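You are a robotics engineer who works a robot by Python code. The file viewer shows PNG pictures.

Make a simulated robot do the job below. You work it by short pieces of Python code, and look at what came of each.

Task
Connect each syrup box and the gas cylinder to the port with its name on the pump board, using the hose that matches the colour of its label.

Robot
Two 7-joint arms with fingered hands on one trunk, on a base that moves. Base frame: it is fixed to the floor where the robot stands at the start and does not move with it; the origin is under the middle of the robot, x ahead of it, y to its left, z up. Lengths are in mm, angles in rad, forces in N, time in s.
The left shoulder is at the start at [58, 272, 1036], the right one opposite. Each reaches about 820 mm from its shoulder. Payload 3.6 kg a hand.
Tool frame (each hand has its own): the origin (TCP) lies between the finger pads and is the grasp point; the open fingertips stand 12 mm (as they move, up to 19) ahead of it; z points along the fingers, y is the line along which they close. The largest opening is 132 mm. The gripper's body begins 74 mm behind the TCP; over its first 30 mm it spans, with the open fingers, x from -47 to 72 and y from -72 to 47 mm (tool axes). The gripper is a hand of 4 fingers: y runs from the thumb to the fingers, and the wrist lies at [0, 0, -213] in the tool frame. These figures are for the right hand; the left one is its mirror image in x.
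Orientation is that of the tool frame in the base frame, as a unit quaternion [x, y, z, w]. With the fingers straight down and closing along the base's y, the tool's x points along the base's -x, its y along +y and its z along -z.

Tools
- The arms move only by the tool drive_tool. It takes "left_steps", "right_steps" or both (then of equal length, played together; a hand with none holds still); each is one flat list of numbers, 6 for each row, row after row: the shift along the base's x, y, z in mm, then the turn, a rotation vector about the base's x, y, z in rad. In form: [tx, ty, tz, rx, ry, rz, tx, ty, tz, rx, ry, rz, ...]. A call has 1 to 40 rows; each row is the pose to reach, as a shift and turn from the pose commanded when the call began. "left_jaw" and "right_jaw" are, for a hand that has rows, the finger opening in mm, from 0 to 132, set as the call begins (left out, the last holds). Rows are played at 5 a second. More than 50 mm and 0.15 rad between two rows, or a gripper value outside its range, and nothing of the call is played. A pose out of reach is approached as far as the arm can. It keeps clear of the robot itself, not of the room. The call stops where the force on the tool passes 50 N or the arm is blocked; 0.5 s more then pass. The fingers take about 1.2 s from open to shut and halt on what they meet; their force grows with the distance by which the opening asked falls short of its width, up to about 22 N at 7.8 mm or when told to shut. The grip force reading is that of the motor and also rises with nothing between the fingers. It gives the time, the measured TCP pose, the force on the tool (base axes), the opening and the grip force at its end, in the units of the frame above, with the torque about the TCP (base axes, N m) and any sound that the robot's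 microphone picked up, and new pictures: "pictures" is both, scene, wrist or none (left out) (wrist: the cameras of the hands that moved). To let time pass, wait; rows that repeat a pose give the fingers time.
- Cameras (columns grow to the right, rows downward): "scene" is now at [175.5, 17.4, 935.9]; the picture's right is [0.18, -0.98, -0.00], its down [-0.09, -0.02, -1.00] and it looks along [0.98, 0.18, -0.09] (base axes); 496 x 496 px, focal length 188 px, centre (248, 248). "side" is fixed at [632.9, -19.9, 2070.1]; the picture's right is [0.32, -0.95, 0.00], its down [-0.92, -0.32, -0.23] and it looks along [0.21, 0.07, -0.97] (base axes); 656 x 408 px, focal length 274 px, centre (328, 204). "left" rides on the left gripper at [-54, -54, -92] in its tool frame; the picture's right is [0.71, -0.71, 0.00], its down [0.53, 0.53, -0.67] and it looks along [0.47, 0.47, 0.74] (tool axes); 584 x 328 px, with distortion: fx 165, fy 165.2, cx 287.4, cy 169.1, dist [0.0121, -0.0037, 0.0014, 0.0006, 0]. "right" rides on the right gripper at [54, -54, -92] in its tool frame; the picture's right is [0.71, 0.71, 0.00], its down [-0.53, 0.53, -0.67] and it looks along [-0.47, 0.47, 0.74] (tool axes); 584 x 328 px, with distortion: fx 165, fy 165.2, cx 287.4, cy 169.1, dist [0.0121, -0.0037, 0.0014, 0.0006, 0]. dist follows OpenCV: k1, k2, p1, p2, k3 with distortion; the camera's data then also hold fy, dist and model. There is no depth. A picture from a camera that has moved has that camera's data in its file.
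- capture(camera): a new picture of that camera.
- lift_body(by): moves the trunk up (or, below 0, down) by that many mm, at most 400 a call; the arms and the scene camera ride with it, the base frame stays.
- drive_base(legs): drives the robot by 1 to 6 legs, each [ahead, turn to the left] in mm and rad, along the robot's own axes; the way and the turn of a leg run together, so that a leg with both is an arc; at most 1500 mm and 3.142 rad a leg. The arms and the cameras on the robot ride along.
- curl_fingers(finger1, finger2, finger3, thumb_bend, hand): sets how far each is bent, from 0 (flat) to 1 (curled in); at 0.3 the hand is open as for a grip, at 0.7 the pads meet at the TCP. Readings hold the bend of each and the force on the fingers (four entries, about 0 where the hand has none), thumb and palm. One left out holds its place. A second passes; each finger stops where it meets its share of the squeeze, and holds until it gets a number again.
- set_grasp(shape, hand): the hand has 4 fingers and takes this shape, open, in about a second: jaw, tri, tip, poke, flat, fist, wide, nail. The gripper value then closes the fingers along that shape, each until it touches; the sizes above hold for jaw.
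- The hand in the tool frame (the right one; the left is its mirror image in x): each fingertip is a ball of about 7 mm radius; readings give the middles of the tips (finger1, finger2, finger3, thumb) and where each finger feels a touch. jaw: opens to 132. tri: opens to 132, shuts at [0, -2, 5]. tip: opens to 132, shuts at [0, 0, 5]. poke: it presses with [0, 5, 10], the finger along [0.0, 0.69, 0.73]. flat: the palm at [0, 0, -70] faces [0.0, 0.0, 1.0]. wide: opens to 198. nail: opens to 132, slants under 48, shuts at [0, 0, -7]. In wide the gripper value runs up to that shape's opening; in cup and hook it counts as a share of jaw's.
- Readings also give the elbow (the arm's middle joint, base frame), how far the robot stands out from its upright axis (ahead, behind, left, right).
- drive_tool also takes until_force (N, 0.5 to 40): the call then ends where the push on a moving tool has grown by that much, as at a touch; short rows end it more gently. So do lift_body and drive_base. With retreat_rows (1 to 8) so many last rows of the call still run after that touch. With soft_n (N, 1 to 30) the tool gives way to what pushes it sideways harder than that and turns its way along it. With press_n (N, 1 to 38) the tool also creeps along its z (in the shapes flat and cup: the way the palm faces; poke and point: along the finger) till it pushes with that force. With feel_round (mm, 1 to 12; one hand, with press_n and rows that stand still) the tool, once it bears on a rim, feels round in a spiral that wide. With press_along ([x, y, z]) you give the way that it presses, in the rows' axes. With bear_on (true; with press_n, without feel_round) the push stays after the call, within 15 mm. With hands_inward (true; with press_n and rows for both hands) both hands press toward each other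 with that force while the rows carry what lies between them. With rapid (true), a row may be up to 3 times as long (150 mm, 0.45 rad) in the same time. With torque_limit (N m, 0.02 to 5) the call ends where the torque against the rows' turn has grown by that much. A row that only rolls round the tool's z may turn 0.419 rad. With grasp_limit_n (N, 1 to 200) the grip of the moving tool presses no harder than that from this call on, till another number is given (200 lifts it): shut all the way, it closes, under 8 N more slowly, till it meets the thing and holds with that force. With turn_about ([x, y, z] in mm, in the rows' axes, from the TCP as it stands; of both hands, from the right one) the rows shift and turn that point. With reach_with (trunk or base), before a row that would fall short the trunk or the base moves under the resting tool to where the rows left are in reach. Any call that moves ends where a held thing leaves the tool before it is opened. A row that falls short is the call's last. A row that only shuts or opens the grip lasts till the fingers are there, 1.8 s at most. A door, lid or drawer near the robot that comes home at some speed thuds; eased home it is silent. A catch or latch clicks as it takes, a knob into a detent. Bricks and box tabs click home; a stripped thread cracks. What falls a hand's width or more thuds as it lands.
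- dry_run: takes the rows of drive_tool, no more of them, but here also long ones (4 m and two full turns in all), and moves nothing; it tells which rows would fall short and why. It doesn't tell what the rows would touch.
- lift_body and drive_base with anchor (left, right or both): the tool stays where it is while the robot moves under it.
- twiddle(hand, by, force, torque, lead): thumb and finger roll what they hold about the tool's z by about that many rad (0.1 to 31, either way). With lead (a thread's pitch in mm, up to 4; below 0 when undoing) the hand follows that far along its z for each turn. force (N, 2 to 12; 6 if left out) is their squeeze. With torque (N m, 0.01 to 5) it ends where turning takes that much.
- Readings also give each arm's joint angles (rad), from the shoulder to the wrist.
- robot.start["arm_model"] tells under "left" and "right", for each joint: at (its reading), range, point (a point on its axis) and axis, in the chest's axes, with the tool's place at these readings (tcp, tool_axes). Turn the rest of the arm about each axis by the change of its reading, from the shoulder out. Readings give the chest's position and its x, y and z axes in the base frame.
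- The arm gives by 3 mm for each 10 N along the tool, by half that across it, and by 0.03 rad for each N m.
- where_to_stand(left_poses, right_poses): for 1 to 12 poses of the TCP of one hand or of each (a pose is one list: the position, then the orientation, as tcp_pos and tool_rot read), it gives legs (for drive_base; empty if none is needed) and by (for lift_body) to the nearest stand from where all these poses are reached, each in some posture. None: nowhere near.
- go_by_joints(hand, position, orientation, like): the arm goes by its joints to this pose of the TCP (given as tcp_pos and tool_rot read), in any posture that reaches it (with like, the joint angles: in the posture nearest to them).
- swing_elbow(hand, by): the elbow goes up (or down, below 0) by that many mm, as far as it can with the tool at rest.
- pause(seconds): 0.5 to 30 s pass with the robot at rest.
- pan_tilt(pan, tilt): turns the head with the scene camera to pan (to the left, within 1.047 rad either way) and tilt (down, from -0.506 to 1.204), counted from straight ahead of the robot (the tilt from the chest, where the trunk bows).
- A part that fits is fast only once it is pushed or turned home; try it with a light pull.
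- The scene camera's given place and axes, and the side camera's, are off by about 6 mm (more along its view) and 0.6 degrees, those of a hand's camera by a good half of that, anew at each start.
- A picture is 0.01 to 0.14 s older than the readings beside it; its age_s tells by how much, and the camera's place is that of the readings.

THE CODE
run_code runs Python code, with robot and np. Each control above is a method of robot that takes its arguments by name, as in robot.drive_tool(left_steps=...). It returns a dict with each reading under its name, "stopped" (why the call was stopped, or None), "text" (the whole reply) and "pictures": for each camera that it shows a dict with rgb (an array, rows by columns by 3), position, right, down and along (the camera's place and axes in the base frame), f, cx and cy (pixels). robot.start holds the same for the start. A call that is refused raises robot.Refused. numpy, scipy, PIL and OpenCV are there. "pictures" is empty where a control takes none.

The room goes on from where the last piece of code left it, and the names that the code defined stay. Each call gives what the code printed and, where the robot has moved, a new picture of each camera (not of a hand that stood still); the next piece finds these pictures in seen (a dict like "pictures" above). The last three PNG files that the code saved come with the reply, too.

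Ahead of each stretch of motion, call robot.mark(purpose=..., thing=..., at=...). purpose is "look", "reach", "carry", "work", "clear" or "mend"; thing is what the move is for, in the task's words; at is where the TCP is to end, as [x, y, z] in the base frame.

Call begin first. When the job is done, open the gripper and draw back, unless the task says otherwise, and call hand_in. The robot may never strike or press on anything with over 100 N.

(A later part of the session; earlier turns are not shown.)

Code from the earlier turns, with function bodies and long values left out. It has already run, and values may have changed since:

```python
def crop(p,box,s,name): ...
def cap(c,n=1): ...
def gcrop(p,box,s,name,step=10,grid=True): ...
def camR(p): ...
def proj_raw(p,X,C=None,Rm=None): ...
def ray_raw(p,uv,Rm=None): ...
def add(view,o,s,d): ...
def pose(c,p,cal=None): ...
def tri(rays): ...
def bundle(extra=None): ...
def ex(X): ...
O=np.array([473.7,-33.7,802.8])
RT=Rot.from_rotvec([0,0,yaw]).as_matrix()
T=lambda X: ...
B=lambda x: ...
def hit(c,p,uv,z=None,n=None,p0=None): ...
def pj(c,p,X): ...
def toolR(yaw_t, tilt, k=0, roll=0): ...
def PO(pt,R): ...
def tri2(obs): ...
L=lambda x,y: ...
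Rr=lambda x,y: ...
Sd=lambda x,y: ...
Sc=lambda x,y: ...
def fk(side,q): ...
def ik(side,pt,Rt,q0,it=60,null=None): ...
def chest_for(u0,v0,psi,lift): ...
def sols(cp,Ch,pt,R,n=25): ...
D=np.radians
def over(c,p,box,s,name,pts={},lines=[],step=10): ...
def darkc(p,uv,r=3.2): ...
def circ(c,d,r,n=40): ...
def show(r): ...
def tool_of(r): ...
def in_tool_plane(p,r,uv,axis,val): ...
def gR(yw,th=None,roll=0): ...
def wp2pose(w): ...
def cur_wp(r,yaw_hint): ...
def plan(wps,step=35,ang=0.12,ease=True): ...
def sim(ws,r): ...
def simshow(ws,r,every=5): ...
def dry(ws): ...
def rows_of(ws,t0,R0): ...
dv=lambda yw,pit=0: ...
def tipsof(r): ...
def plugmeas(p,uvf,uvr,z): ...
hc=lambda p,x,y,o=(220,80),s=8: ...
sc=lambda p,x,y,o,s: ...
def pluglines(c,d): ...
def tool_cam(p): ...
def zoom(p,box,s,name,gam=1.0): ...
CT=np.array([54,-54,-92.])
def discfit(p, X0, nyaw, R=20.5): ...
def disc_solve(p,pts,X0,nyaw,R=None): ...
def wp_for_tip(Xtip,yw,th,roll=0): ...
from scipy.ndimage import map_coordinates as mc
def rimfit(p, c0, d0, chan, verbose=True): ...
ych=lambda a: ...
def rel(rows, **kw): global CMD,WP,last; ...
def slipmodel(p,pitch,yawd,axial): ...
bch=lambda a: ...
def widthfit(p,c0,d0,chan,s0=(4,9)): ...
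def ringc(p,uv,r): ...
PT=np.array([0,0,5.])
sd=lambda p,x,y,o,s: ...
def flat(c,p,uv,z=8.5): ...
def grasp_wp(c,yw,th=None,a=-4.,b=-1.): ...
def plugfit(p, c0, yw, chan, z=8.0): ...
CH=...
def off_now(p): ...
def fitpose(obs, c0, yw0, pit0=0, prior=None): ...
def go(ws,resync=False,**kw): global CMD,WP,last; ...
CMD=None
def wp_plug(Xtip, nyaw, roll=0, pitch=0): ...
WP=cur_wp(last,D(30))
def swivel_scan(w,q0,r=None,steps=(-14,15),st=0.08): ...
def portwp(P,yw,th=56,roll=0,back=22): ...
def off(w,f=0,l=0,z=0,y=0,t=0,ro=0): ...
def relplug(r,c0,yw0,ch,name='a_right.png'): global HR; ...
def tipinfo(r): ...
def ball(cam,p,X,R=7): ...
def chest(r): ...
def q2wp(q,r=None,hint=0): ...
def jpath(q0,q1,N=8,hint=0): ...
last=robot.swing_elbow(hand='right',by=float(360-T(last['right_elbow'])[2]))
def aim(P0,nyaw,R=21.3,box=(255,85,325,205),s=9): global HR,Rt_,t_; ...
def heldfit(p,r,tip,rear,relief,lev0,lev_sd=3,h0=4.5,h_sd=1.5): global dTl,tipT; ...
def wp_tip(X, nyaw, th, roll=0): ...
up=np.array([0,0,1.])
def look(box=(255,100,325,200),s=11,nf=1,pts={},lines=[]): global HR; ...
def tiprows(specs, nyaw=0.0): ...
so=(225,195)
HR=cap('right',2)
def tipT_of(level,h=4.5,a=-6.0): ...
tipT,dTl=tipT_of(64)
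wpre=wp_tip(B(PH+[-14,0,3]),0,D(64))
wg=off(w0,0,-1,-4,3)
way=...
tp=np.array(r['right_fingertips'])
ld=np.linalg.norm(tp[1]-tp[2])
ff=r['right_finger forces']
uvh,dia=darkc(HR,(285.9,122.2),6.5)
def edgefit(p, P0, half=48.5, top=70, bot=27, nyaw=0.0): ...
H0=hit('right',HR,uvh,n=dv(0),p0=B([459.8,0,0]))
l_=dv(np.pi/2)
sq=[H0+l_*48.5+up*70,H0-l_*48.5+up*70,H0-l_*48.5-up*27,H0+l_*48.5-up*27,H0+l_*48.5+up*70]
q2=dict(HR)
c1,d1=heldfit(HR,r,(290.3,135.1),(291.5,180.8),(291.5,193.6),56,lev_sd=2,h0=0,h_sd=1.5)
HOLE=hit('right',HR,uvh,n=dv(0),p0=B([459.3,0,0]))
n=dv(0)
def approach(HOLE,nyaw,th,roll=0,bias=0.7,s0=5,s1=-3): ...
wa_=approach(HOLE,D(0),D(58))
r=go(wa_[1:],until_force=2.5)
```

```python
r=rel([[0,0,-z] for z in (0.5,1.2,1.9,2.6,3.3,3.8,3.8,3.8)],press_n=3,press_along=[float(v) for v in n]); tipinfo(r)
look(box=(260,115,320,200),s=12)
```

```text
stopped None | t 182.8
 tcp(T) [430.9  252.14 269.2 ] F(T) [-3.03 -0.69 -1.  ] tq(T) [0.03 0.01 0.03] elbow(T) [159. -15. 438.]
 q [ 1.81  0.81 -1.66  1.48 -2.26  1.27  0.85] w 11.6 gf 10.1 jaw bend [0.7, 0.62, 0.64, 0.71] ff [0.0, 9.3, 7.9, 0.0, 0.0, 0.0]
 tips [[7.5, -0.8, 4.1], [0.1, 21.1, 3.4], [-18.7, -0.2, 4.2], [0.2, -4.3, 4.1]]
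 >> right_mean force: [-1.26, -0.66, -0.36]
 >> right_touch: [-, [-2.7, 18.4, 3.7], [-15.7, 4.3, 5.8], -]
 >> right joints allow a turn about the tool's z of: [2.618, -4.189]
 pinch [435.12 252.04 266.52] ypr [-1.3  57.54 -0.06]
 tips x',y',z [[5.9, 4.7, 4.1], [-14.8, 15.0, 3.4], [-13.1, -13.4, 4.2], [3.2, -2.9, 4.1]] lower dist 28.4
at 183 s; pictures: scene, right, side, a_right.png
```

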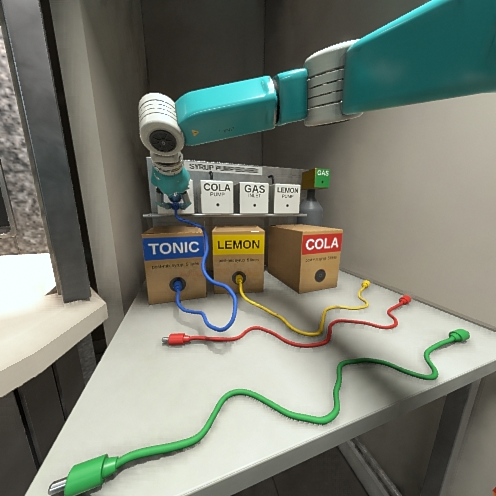

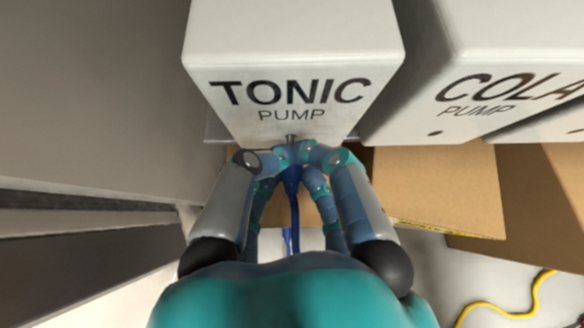

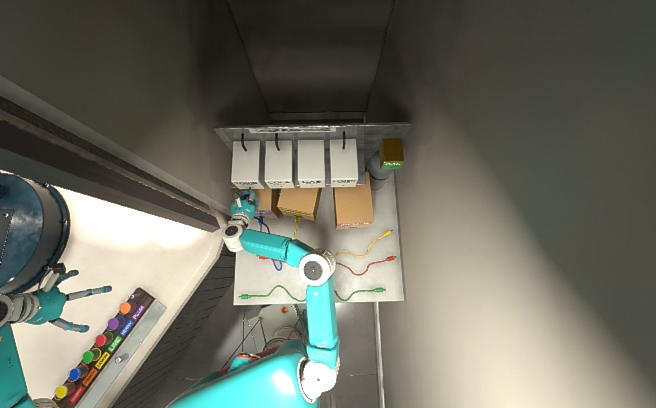

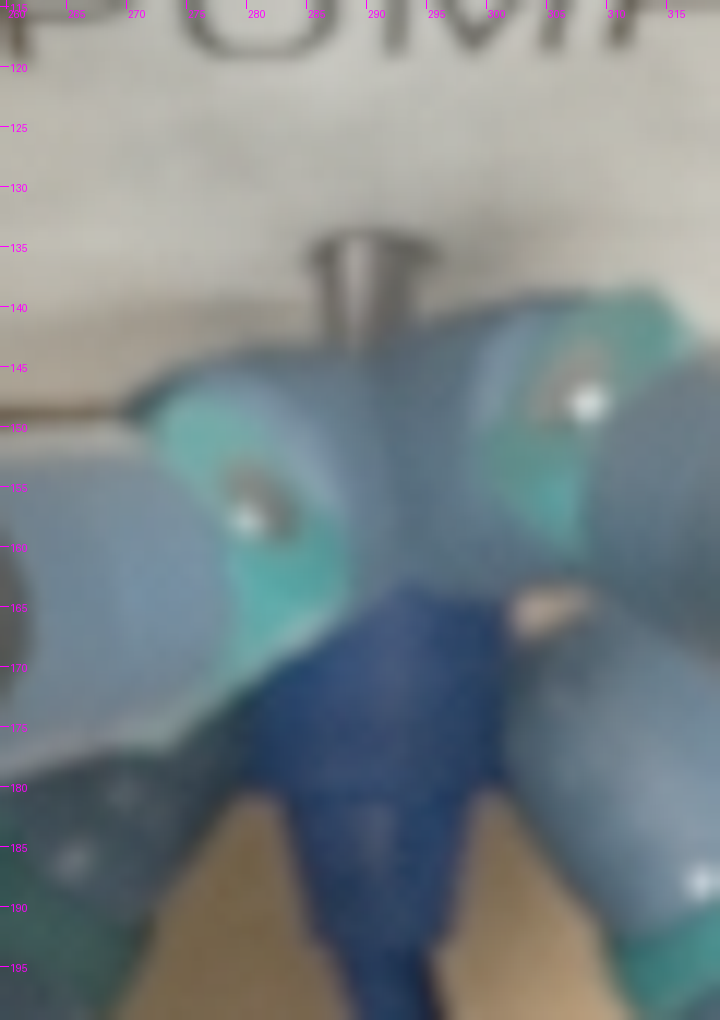

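```python
r=rel([[0,-0.4,1],[0,-0.7,2],[0,-0.7,3],[0,-0.7,3.3],[0,-0.7,3.3],[0,-0.7,3.3]],press_n=8,press_along=[float(v) for v in n]); tipinfo(r)
look(box=(260,115,320,200),s=12)
```

```text
stopped None | t 184.4
 tcp(T) [436.25 251.32 273.2 ] F(T) [-3.24 -1.25 -1.2 ] tq(T) [0.04 0.04 0.  ] elbow(T) [156. -14. 439.]
 q [ 1.81  0.81 -1.65  1.46 -2.25  1.26  0.83] w 11.7 gf 11.8 jaw bend [0.71, 0.62, 0.64, 0.72] ff [0.1, 12.5, 11.7, 0.1, 0.0, 0.0]
 tips [[7.5, -0.8, 4.1], [0.3, 19.9, 3.9], [-18.7, -0.2, 4.2], [-0.1, -4.4, 3.3]]
 >> right_mean force: [-3.86, -1.58, -1.28]
 >> right_touch: [-, [-2.7, 18.7, 3.4], [-15.8, 3.8, 6.6], -]
 >> right joints allow a turn about the tool's z of: [2.618, -4.189]
 pinch [440.47 251.23 270.51] ypr [-1.15 57.42 -0.07]
 tips x',y',z [[5.9, 4.7, 4.1], [-13.9, 14.3, 3.9], [-13.1, -13.4, 4.2], [3.0, -3.2, 3.3]] lower dist 27.7
at 185 s; pictures: scene, right, side, a_right.png
```

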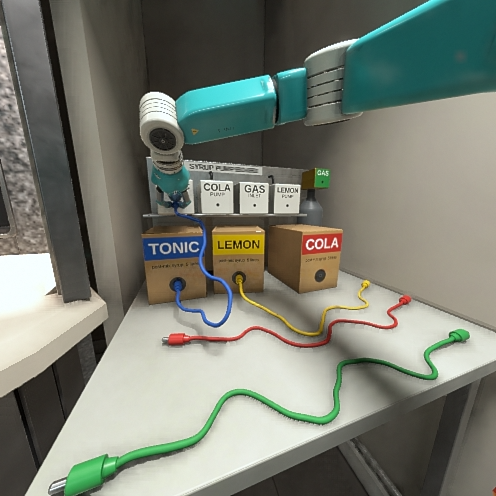

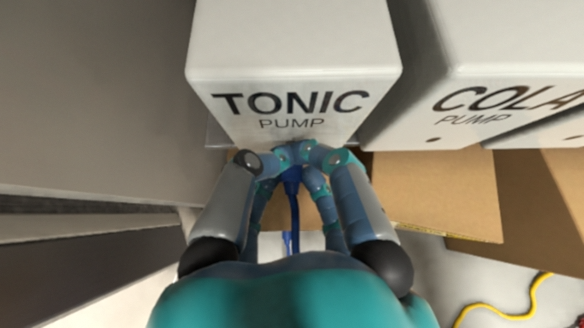

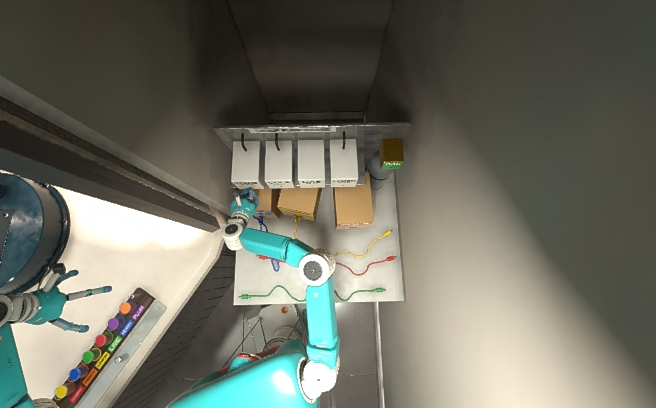

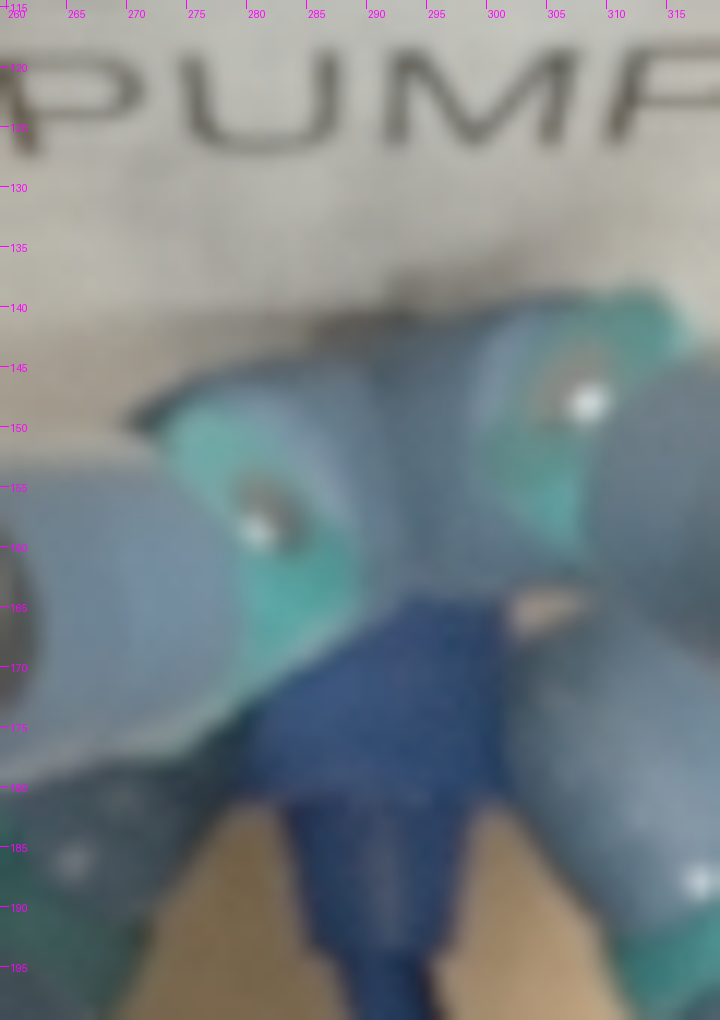

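```python
r=rel([[0,-0.4,0.3],[0,-0.7,0.8],[0,-0.7,1.2]]+[[0,-0.7,1.5]]*4,press_n=15,press_along=[float(v) for v in n]); tipinfo(r)
look(box=(260,115,320,200),s=12)
```

```text
stopped stopped in row 7 (right hand): the held thing left the tool; the commanded pose is now the measured one | t 186.8
 tcp(T) [440.41 251.59 274.8 ] F(T) [-3.89 -1.86  0.3 ] tq(T) [-0.04  0.07  0.  ] elbow(T) [152. -11. 438.]
 q [ 1.81  0.8  -1.65  1.43 -2.24  1.25  0.81] w 11.5 gf 11.6 jaw bend [0.71, 0.63, 0.64, 0.72] ff [0.0, 15.3, 12.8, 0.0, 0.1, 0.0]
 tips [[7.5, -0.8, 4.1], [0.3, 19.9, 3.9], [-18.7, -0.2, 4.2], [-0.1, -4.4, 3.3]]
 >> right_mean force: [-10.12, -4.82, -1.52]
 >> right_touch: [-, [-2.7, 18.2, 3.5], [-15.7, 4.0, 6.7], -]
 >> right joints allow a turn about the tool's z of: [2.618, -4.014]
 >> stopped in row 7 (right hand): the held thing left the tool; the commanded pose is now the measured one
 pinch [444.59 251.5  272.07] ypr [-1.03 56.85 -0.26]
 tips x',y',z [[5.9, 4.7, 4.1], [-13.9, 14.3, 3.9], [-13.1, -13.4, 4.2], [3.0, -3.2, 3.3]] lower dist 27.7
at 187 s; pictures: scene, right, side, a_right.png
```

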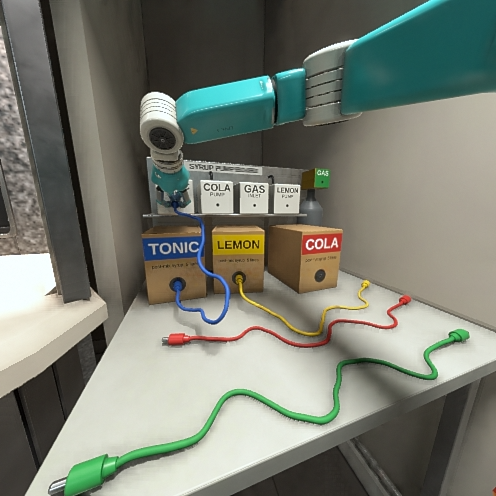

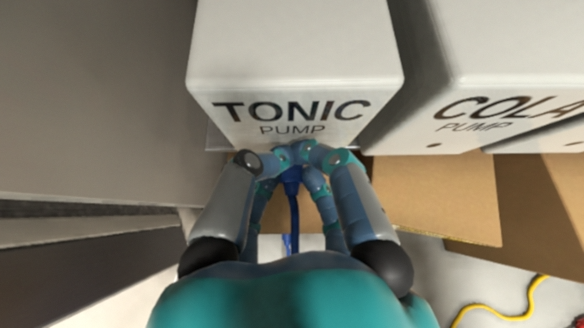

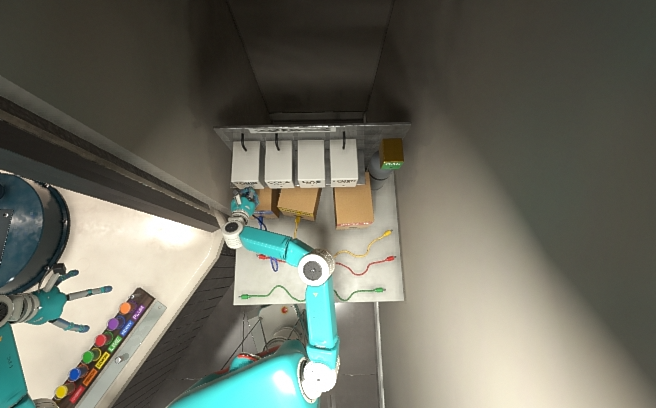

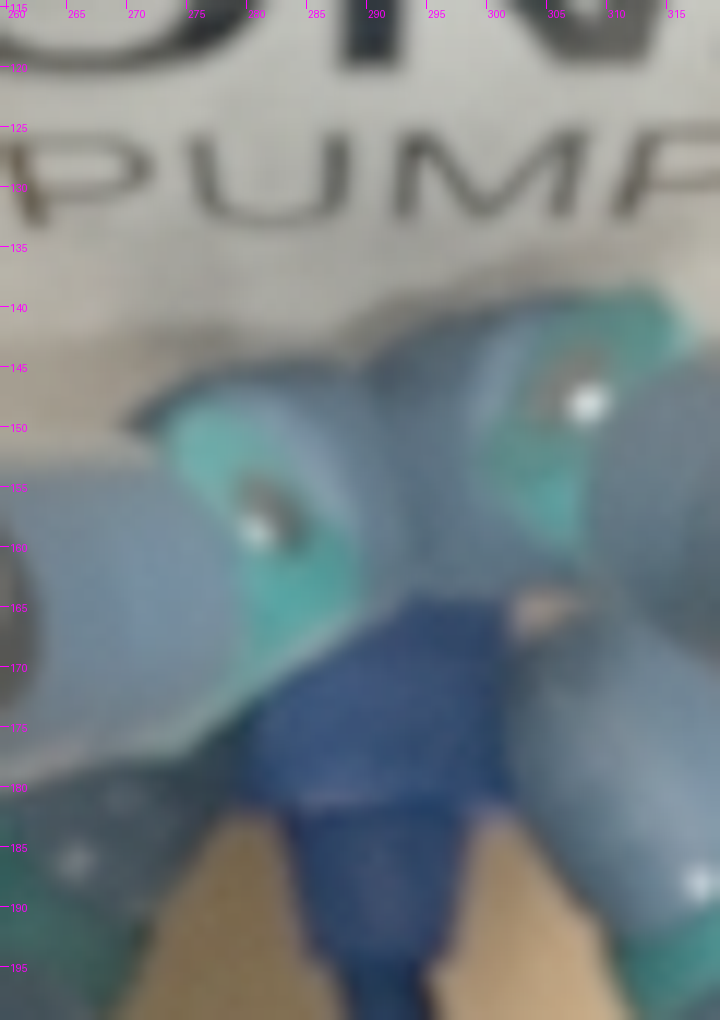

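```python
def pivrows(specs,piv,nyaw=0.):
    global tipT
    sv=tipT; tipT=np.array(piv,float); o=tiprows(specs,nyaw); tipT=sv; return o
LOW=np.array([-9.5,9.5,4.0])
r=rel(pivrows([(2,-0.3,0,2),(4,-0.6,0.3,4),(5,-0.6,0.6,5)]+[(5,-0.6,0.8,5)]*4,LOW),press_n=16,press_along=[float(v) for v in n]); tipinfo(r)
look(box=(260,115,320,200),s=12)
```

```text
stopped stopped in row 4 (right hand): the held thing left the tool; the commanded pose is now the measured one | t 188.0
 tcp(T) [440.69 251.49 273.9 ] F(T) [-3.76 -1.8   2.  ] tq(T) [-0.06  0.02  0.02] elbow(T) [155. -12. 433.]
 q [ 1.8   0.8  -1.66  1.46 -2.31  1.25  0.85] w 11.6 gf 11.2 jaw bend [0.71, 0.62, 0.64, 0.72] ff [0.1, 15.8, 13.4, 0.0, 0.1, 0.0]
 tips [[7.5, -0.8, 4.1], [-0.7, 21.2, 4.6], [-18.7, -0.2, 4.2], [-0.1, -4.4, 3.3]]
 >> right_touch: [-, [-3.5, 18.2, 3.9], [-15.8, 3.9, 8.7], -]
 >> right joints allow a turn about the tool's z of: [2.618, -4.189]
 >> stopped in row 4 (right hand): the held thing left the tool; the commanded pose is now the measured one
 pinch [445.02 251.45 271.4 ] ypr [-0.54 59.97  0.16]
 tips x',y',z [[5.9, 4.7, 4.1], [-15.5, 14.5, 4.6], [-13.1, -13.4, 4.2], [3.0, -3.2, 3.3]] lower dist 28.0
at 189 s; pictures: scene, right, side, a_right.png
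```

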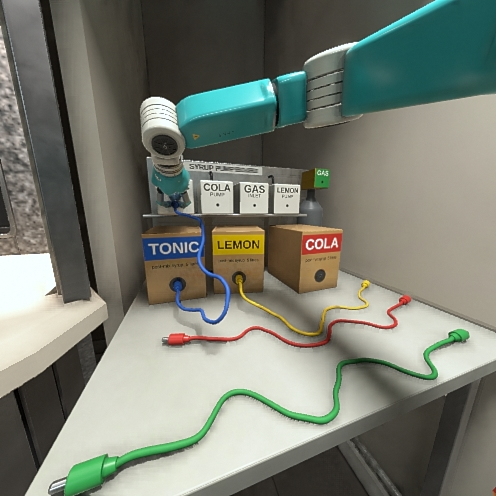

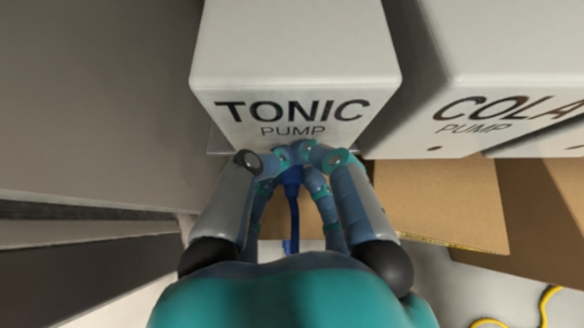

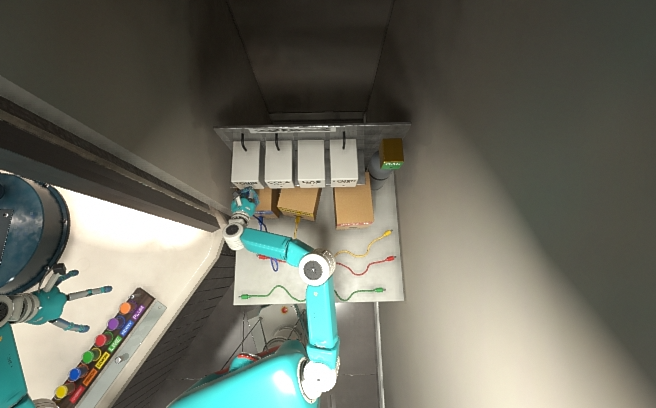

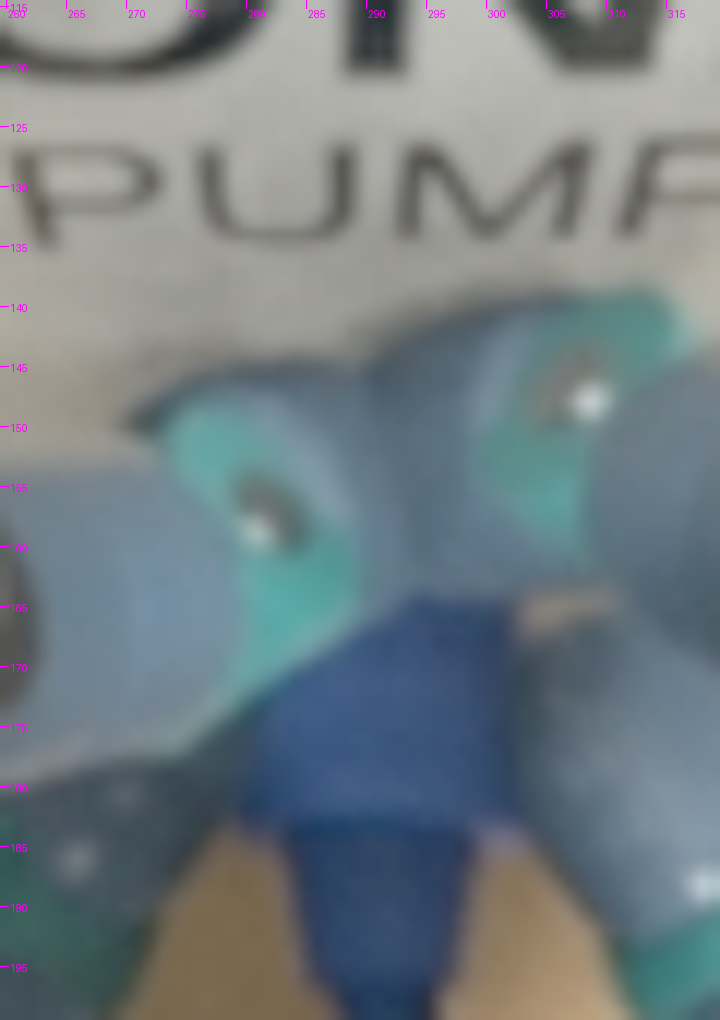

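```python
r=rel(pivrows([(-1,0,0,0),(-4,-0.5,-2,3),(-5.5,-0.7,-5.5,7),(-5.5,-0.7,-5.5,7)],LOW),right_jaw=38)
look(box=(260,115,320,200),s=12,nf=1)
```

```text
stopped None | t 193.8
 tcp(T) [434.88 252.79 267.  ] F(T) [ 0.09 -0.03 -0.1 ] tq(T) [-0.    0.02  0.02] elbow(T) [159. -15. 428.]
 q [ 1.78  0.8  -1.7   1.55 -2.48  1.3   1.  ] w 39.9 gf 0.1 jaw bend [0.59, 0.58, 0.58, 0.57] ff [0.0, 0.1, 0.0, 0.1, 0.1, 0.0]
 tips [[25.7, -0.1, 4.8], [-0.4, 26.2, 5.6], [-26.2, 0.7, 6.1], [0.4, -30.1, 6.2]]
 >> right joints allow a turn about the tool's z of: [2.443, -4.363]
 pinch [439.48 252.73 265.05] ypr [-0.78 67.01 -0.05]
at 194 s; pictures: scene, right, side, a_right.png
```

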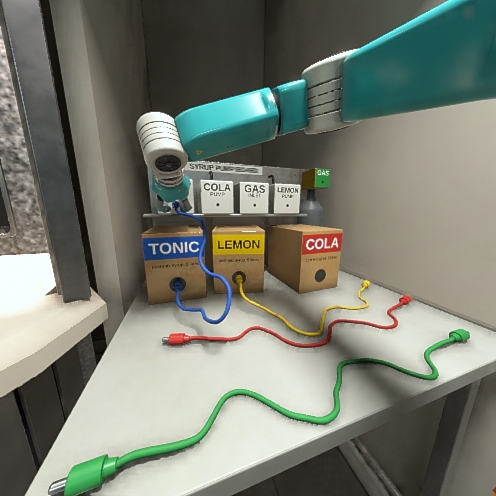

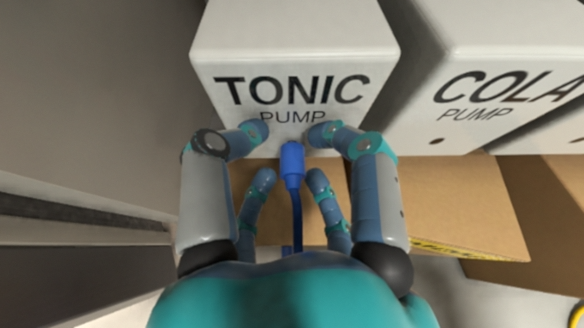

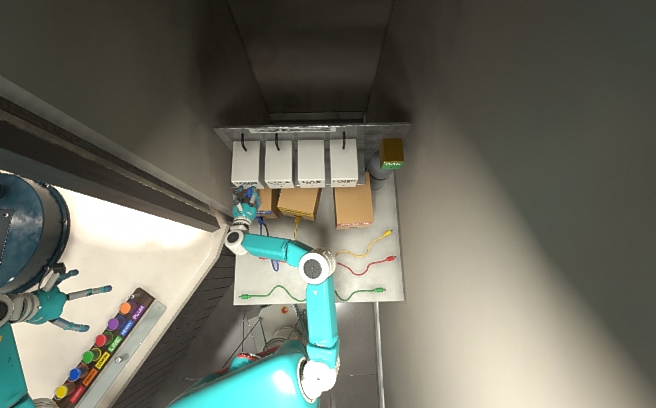

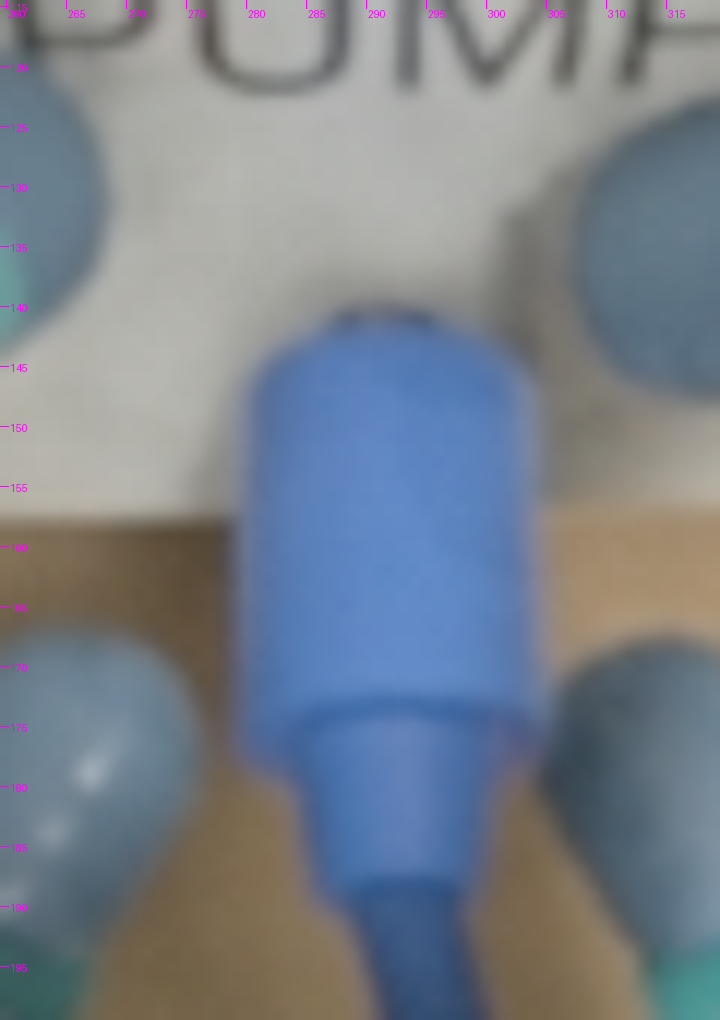

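```python
t_,Rt_=tool_cam(HR)
for uu in (457.5,459.3,461):
    H0=hit('right',HR,(292.1,143.6),n=dv(0),p0=B([uu,0,0])); print(T(H0)); edgefit(HR,H0,half=49.7,bot=26)
def widths(p,c,d,chan,ss=(-10,-5,0,5,10)):
    g=chan(p['rgb'].astype(float)); C,Rm=pose('right',p); up_=C-c; up_-=d*(up_@d); up_/=np.linalg.norm(up_); l2=np.cross(up_,d); o=[]
    for s_ in ss:
        e=[]
        for sg in(1,-1):
            ys=np.linspace(3,16,131)*sg; v=0
            for ds in(-1,0,1):
                uv=pj('right',p,c+d*(s_+ds)+np.outer(ys,l2)); v=v+mc(g,[uv[:,1]-.5,uv[:,0]-.5],order=1)
            gr=-np.gradient(v); i=np.argmax(gr); w=np.clip(gr-gr[i]*.4,0,None); w[:max(i-15,0)]=0; w[i+15:]=0; e.append((w*ys).sum()/w.sum())
        o.append((e[0]-e[1],np.mean(e)))
    return np.array(o).T.round(1)
H0=hit('right',HR,(292.1,143.6),n=dv(0),p0=B([459.3,0,0]))
cpl=H0-n*(13.25+3.5); print(widths(HR,cpl,n,CH['b']))
tp=np.array([T(t_+Rt_@np.array(x)) for x in r['right_fingertips']]); print('tips rel plug',tp-T(cpl)); print('PT',T(t_+Rt_@PT)-T(cpl))
q2=dict(HR); q2['rgb']=(255*(HR['rgb']/255.)**0.7).astype(np.uint8)
over('right',q2,(255,110,325,200),12,'a_right2.png',{'h':H0},pluglines(cpl,n)+[circ(H0,n,4.25)])
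```

```text
[457.5  251.03 260.14]
L [-3.8  4.   3.   5.3 -1.2 -1.2 -1.2 -1.2]
R [-5.7  4.1  3.   4.9 -1.7 -1.7 -1.8 -1.8]
B [-1.6 -1.8 -2.  -1.4 -1.6 -1.5]
[459.3  250.92 257.41]
L [-2.7  5.   4.3  5.8 -0.1  0.  -0.  -0.1]
R [-5.4  5.4  4.2  5.6 -0.6 -0.7 -0.6 -0.6]
B [-0.8 -1.2 -1.5 -0.7 -1.1 -0.6]
[461.   250.82 254.84]
L [-1.7  5.6  5.3  5.7  1.   1.   1.   1. ]
R [-5.  -1.6 -5.6 -5.5  0.5  0.5  0.4  0.5]
B [-0.8 -0.7 -1.  -0.3 -0.1 -0.1]
[[19.6 20.1 20.3 19.2 19.4]
 [ 0.4  0.3  0.2 -0.  -0.2]]
tips rel plug [[  4.1  -16.88  26.73]
 [ -9.66 -16.85  -7.68]
 [ -8.8   19.42  -8.09]
 [  7.21  22.18  29.23]]
PT [-2.61  1.3   9.86]
at 194 s; pictures: a_right2.png
```

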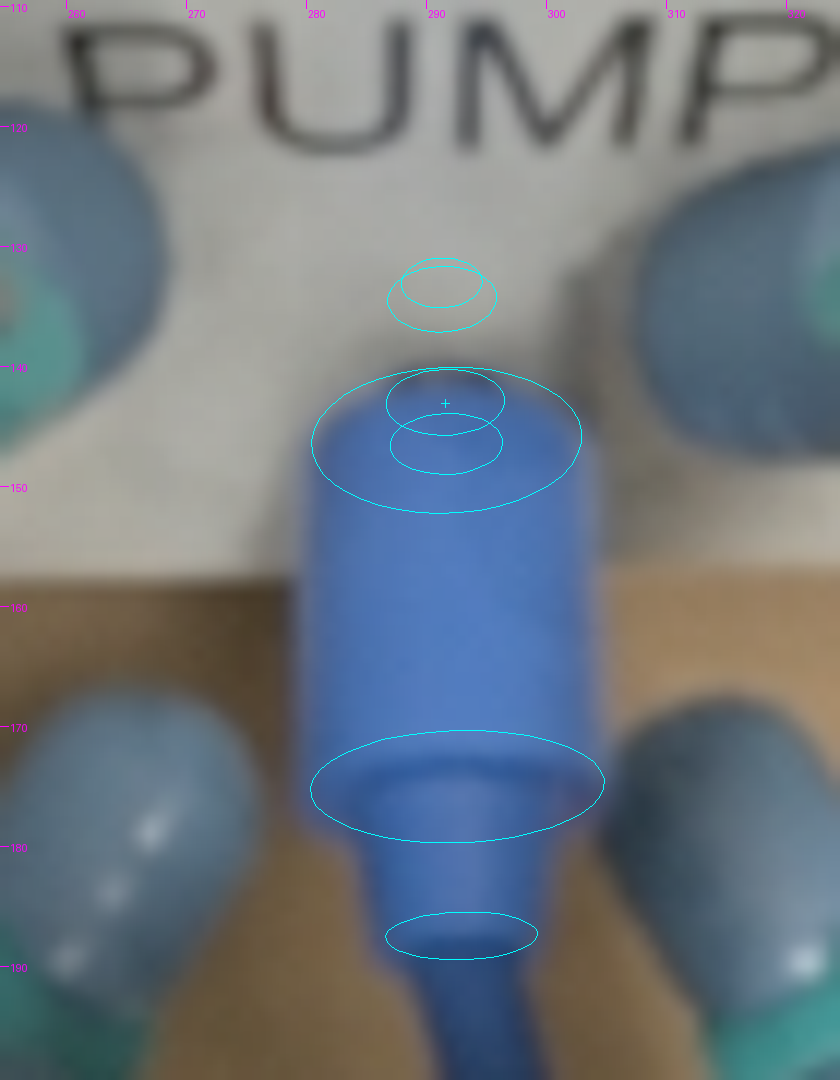

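```python
r=rel([[-0.5,-1.3,0]]*7,right_jaw=0,grasp_limit_n=22); tipinfo(r)
r=rel([[0,0,0.3],[0,0,0.8],[0,0,1.3]]+[[0,0,1.8]]*7,press_n=16,press_along=[float(v) for v in n]); tipinfo(r)
look(box=(260,115,320,200),s=12)
```

```text
stopped None | t 195.7
 tcp(T) [436.82 250.26 269.7 ] F(T) [1.94 1.2  4.6 ] tq(T) [-0.04 -0.1  -0.03] elbow(T) [161. -13. 430.]
 q [ 1.78  0.81 -1.7   1.55 -2.48  1.3   1.  ] w 10.1 gf 21.8 jaw bend [0.7, 0.63, 0.64, 0.69] ff [15.4, 16.2, 15.5, 0.0, 18.2, 0.0]
 tips [[8.3, -0.5, 5.4], [-0.4, 18.8, 4.5], [-17.3, -0.2, 4.9], [-0.2, -5.8, 4.6]]
 >> right_mean force: [0.22, 0.21, 0.75]
 >> right_touch: [[5.4, 2.1, 8.7], [-1.4, 16.3, 5.0], [-15.2, 1.4, 6.1], [0.3, -2.3, 6.0]]
 >> right joints allow a turn about the tool's z of: [2.443, -4.363]
 pinch [441.43 250.21 267.76] ypr [-0.7  67.18  0.13]
 tips x',y',z [[6.2, 5.5, 5.4], [-13.6, 13.0, 4.5], [-12.1, -12.4, 4.9], [4.0, -4.2, 4.6]] lower dist 25.4
stopped None | t 198.0
 tcp(T) [440.28 251.53 270.7 ] F(T) [-14.89  -2.46   2.3 ] tq(T) [-0.01 -0.01 -0.12] elbow(T) [159. -12. 429.]
 q [ 1.78  0.8  -1.7   1.51 -2.47  1.28  0.97] w 10.6 gf 22.2 jaw bend [0.7, 0.63, 0.64, 0.69] ff [22.9, 21.3, 19.6, 0.1, 21.8, 0.0]
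 tips [[7.1, 0.6, 4.0], [-0.4, 18.8, 4.5], [-16.9, 0.0, 3.9], [0.4, -5.4, 4.2]]
 >> right_mean force: [-11.81, -7.04, 1.7]
 >> right_touch: [[4.7, 2.2, 8.7], [-1.9, 16.5, 4.2], [-15.0, 1.8, 4.4], [-0.3, -2.3, 5.6]]
 >> right joints allow a turn about the tool's z of: [2.443, -4.363]
 >> heard: snap
 pinch [444.87 251.46 268.72] ypr [-0.9  66.68 -0.06]
 tips x',y',z [[4.6, 5.4, 4.0], [-13.6, 13.0, 4.5], [-12.0, -12.0, 3.9], [4.1, -3.5, 4.2]] lower dist 25.0
at 198 s; pictures: scene, right, side, a_right.png
```

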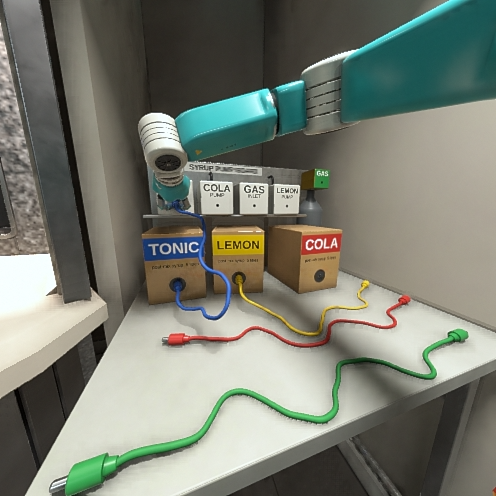

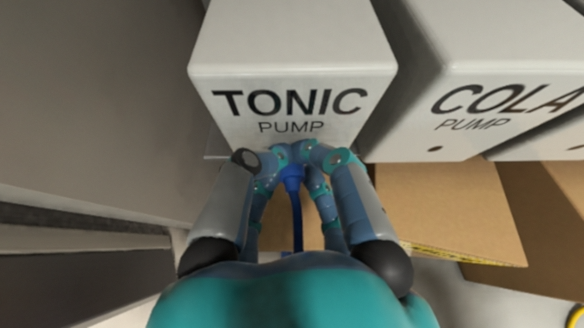

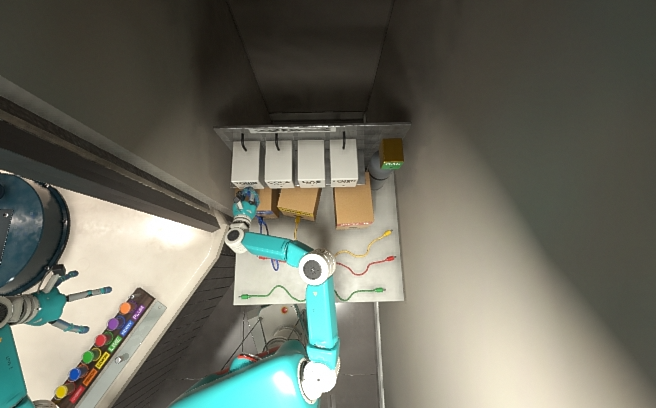

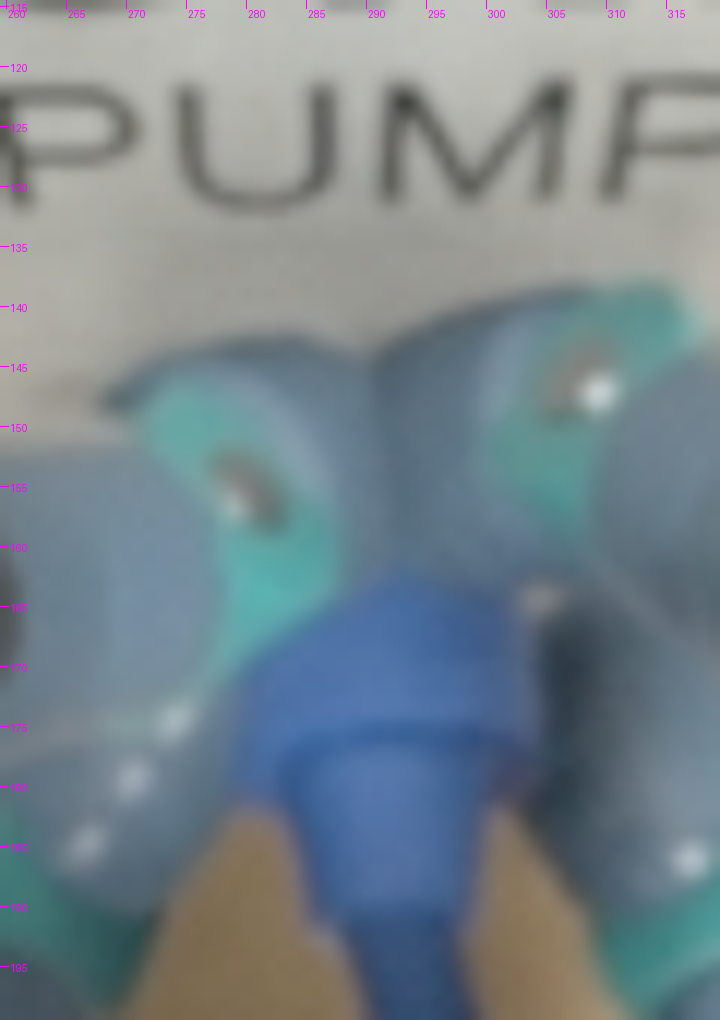

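```python
r=rel([[-4,0,-0.6],[-8,0,-1.2],[-12,0,-1.8],[-14,0,-2],[-14,0,-2]])
SD=cap('side',2); SC=cap('scene',2)
gcrop(SD,(225,195,405,305),7,'a_side.png',10)
gcrop(SC,(140,255,480,380),4,'a_scene.png',20)
```

```text
stopped None | t 199.5
 tcp(T) [438.82 250.47 268.3 ] F(T) [8.76 2.61 3.9 ] tq(T) [ 0.02 -0.18  0.02] elbow(T) [159. -12. 426.]
 q [ 1.78  0.81 -1.7   1.54 -2.49  1.3   1.  ] w 9.8 gf 22.2 jaw bend [0.7, 0.63, 0.64, 0.69] ff [18.4, 21.3, 19.8, 0.0, 20.1, 0.0]
 tips [[7.1, 0.6, 4.0], [-0.4, 18.8, 4.5], [-16.9, 0.0, 3.9], [0.4, -5.6, 4.2]]
 >> right_touch: [[5.0, 1.9, 8.3], [-1.9, 16.2, 4.1], [-15.0, 1.5, 3.1], [-0.6, -2.9, 6.3]]
 >> right joints allow a turn about the tool's z of: [2.443, -4.363]
 pinch [443.44 250.42 266.39] ypr [-0.75 67.51  0.14]
at 199 s; pictures: scene, left, side, a_side.png, a_scene.png
```

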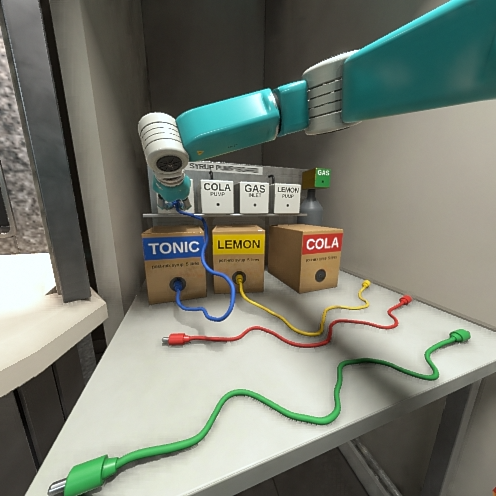

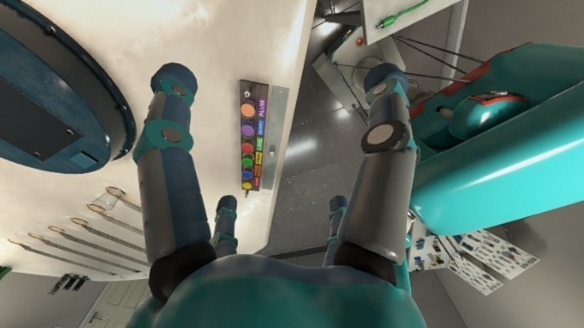

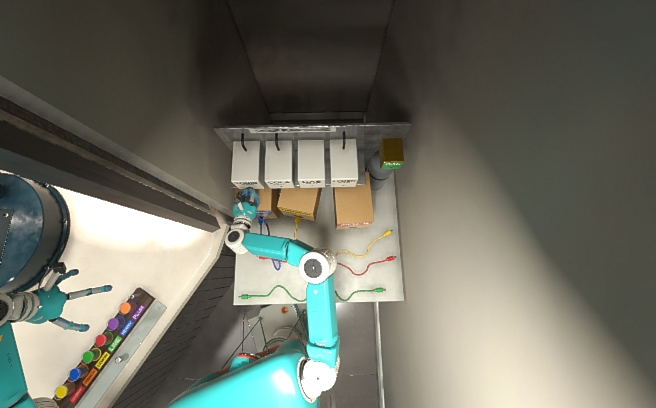

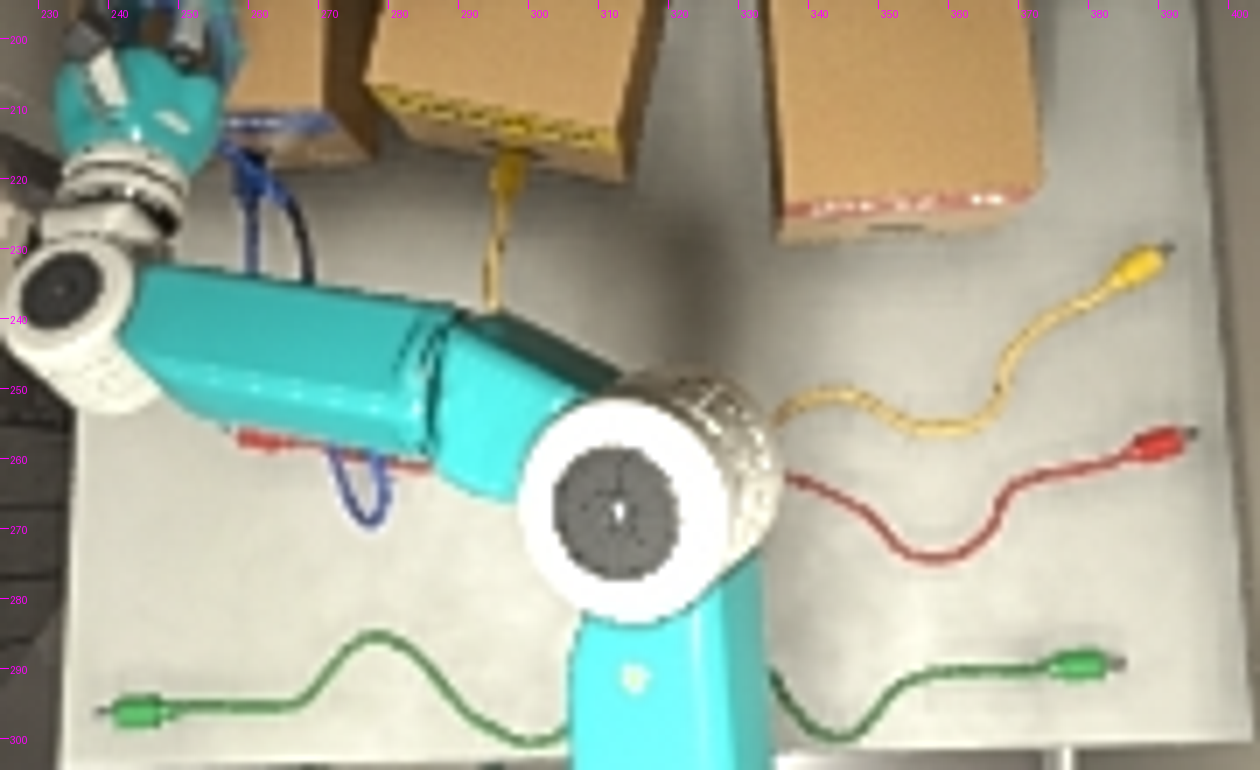

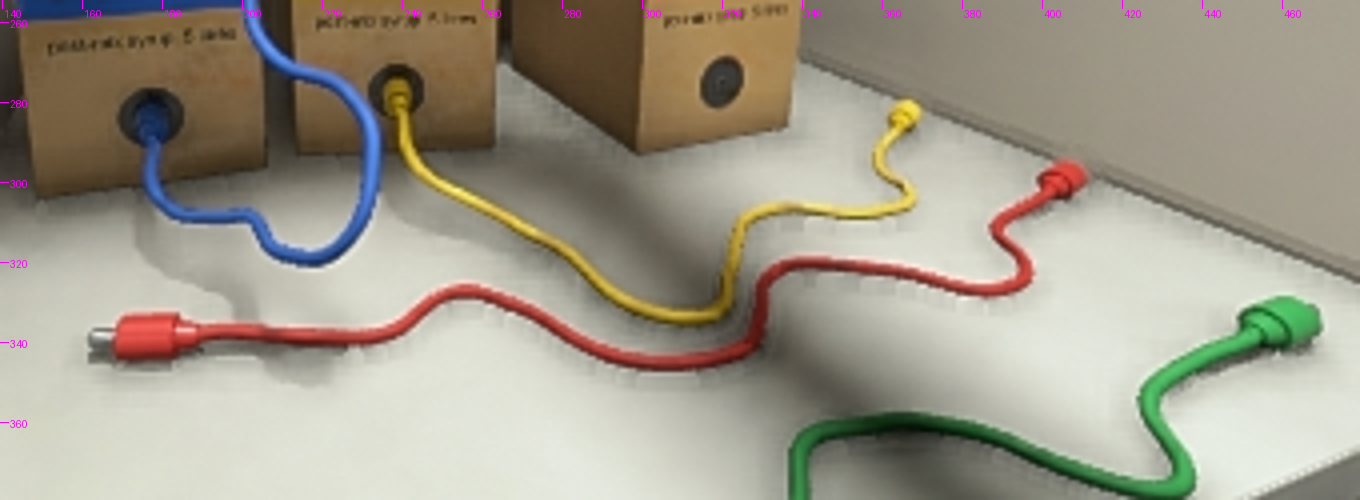

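```python
cY,dY=fitpose([(*sd(SD,1138,266,so,7),0,0.5),(*sd(SD,1174,246,so,7),27.25,0.7),(*sd(SD,1106,286,so,7),-23.25,0.7),(*sc(SC,905,114,(140,255),4),0,0.7)],[298,-320,8],D(-61),0,prior=lambda x:[(x[2]-8)/0.2,x[4]/0.02])
cY=T(cY)+[2.5,1,0]; yY=np.arctan2(*(dY@RT)[[1,0]])
g=grasp_wp(cY,yY,D(50),a=-7,b=-3.5); hov=off(g,-9,0,30)
w0=WP.copy(); w0[0]-=5
wa=off(w0,-9,0,0.5)
way=[wa,np.array([405,243,292,D(-2),D(60),0]),np.array([330,110,315,D(-14),D(54),0]),np.array([272,-150,262,D(-40),D(50),0]),np.array([278,-285,125,D(-59),D(50),0]),hov]
ws=plan(way,step=45,ang=0.13)
o_=simshow(ws,last,3)
assert max(x[1] for x in o_)<2e-3 and max(x[0][5] for x in o_)<1.95 and min(x[0][4] for x in o_)>-2.8 and max(x[0][3] for x in o_)<2.48 and min(x[2][1] for x in o_)>-305
robot.mark(purpose='clear',thing='blue hose plug in the TONIC pump',at=[float(x) for x in wp2pose(wa)[0]])
r=rel([[0,0,0],[-2,0,0],[-9,0,0.5]],right_jaw=40,grasp_limit_n=16)
robot.mark(purpose='reach',thing='free plug of the yellow hose',at=[float(x) for x in wp2pose(g)[0]])
r=go(plan([WP]+way[1:],step=45,ang=0.13))
HR=cap('right',2)
c,yw=plugfit(HR,cY[:2],yY,CH['y'])
over('right',HR,(200,80,390,260),6,'a_right.png',{},pluglines(B(c),dv(yw)))
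print(off_now(HR))
```

```text
centre [ 300.31 -324.61    8.01] yaw -61.7 pitch 0.0 sd [1.39 1.49 0.2  5.06 1.14] res [-0.1 -0.  -0.3 -0.1  0.4 -0.6  0.2  0.8  0.1  0. ]
0 [421. 249. 276.] [ 1.81  0.83 -1.67  1.61 -2.42  1.35  0.98] err0.000 elbow [158. -20. 438.] wrist [225. 253. 370.]
3 [350. 160. 312.] [ 1.91  1.09 -1.6   1.93 -2.14  1.57  1.  ] err0.000 elbow [133. -94. 476.] wrist [173. 190. 437.]
6 [306.  35. 309.] [ 1.92  1.41 -1.61  2.2  -2.05  1.69  1.07] err0.000 elbow [  90. -186.  475.] wrist [145.  97. 443.]
9 [277. -92. 282.] [ 1.87  1.75 -1.67  2.34 -2.09  1.69  1.07] err0.000 elbow [  24. -264.  452.] wrist [137.   1. 421.]
12 [ 273. -208.  223.] [ 1.71  1.93 -1.8   2.26 -2.25  1.57  1.13] err0.000 elbow [ -22. -296.  433.] wrist [161. -84. 363.]
15 [ 279. -289.  118.] [ 1.5   1.84 -1.98  2.03 -2.38  1.35  1.38] err0.000 elbow [   0. -290.  419.] wrist [ 194. -145.  259.]
18 [ 300. -318.   46.] [ 1.36  1.67 -2.06  1.79 -2.41  1.17  1.53] err0.000 elbow [  44. -268.  394.] wrist [ 221. -171.  186.]
stopped None | t 202.2
 tcp(T) [426.18 250.06 267.8 ] F(T) [ 0.33 -0.55  0.2 ] tq(T) [0.   0.   0.01] elbow(T) [158. -17. 428.]
 q [ 1.78  0.81 -1.69  1.59 -2.49  1.33  1.02] w 41.2 gf 0.0 jaw bend [0.58, 0.58, 0.58, 0.57] ff [0.0, 0.0, 0.1, 0.0, 0.1, 0.1]
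 tips [[26.5, -0.7, 5.4], [0.3, 27.4, 4.9], [-27.1, -0.1, 5.1], [-0.1, -27.2, 4.5]]
 >> right joints allow a turn about the tool's z of: [2.443, -4.538]
 pinch [430.78 249.98 265.85] ypr [-0.99 67.05  0.09]
stopped None | t 206.4
 tcp(T) [ 298.32 -315.14   48.  ] F(T) [0.44 0.05 0.4 ] tq(T) [-0.01 -0.01 -0.01] elbow(T) [  41. -272.  392.]
 q [ 1.36  1.67 -2.05  1.8  -2.42  1.18  1.52] w 41.2 gf 0.0 jaw bend [0.58, 0.58, 0.58, 0.57] ff [0.0, 0.0, 0.0, 0.0, 0.0, 0.1]
 tips [[26.5, -0.7, 5.4], [0.3, 27.4, 4.9], [-27.1, -0.1, 5.1], [-0.1, -27.2, 4.5]]
 >> right joints allow a turn about the tool's z of: [1.571, -4.538]
 pinch [ 300.13 -318.52   44.79] ypr deg [-61.53  50.05  -0.3 ]
 plug [ 300.53 -322.29    8.  ] yaw -60.4 widths [18.9 18.7 18.6 18.6 18.2]
[ 0.07  0.6  -0.44]
at 206 s; pictures: scene, right, side, a_right.png
```

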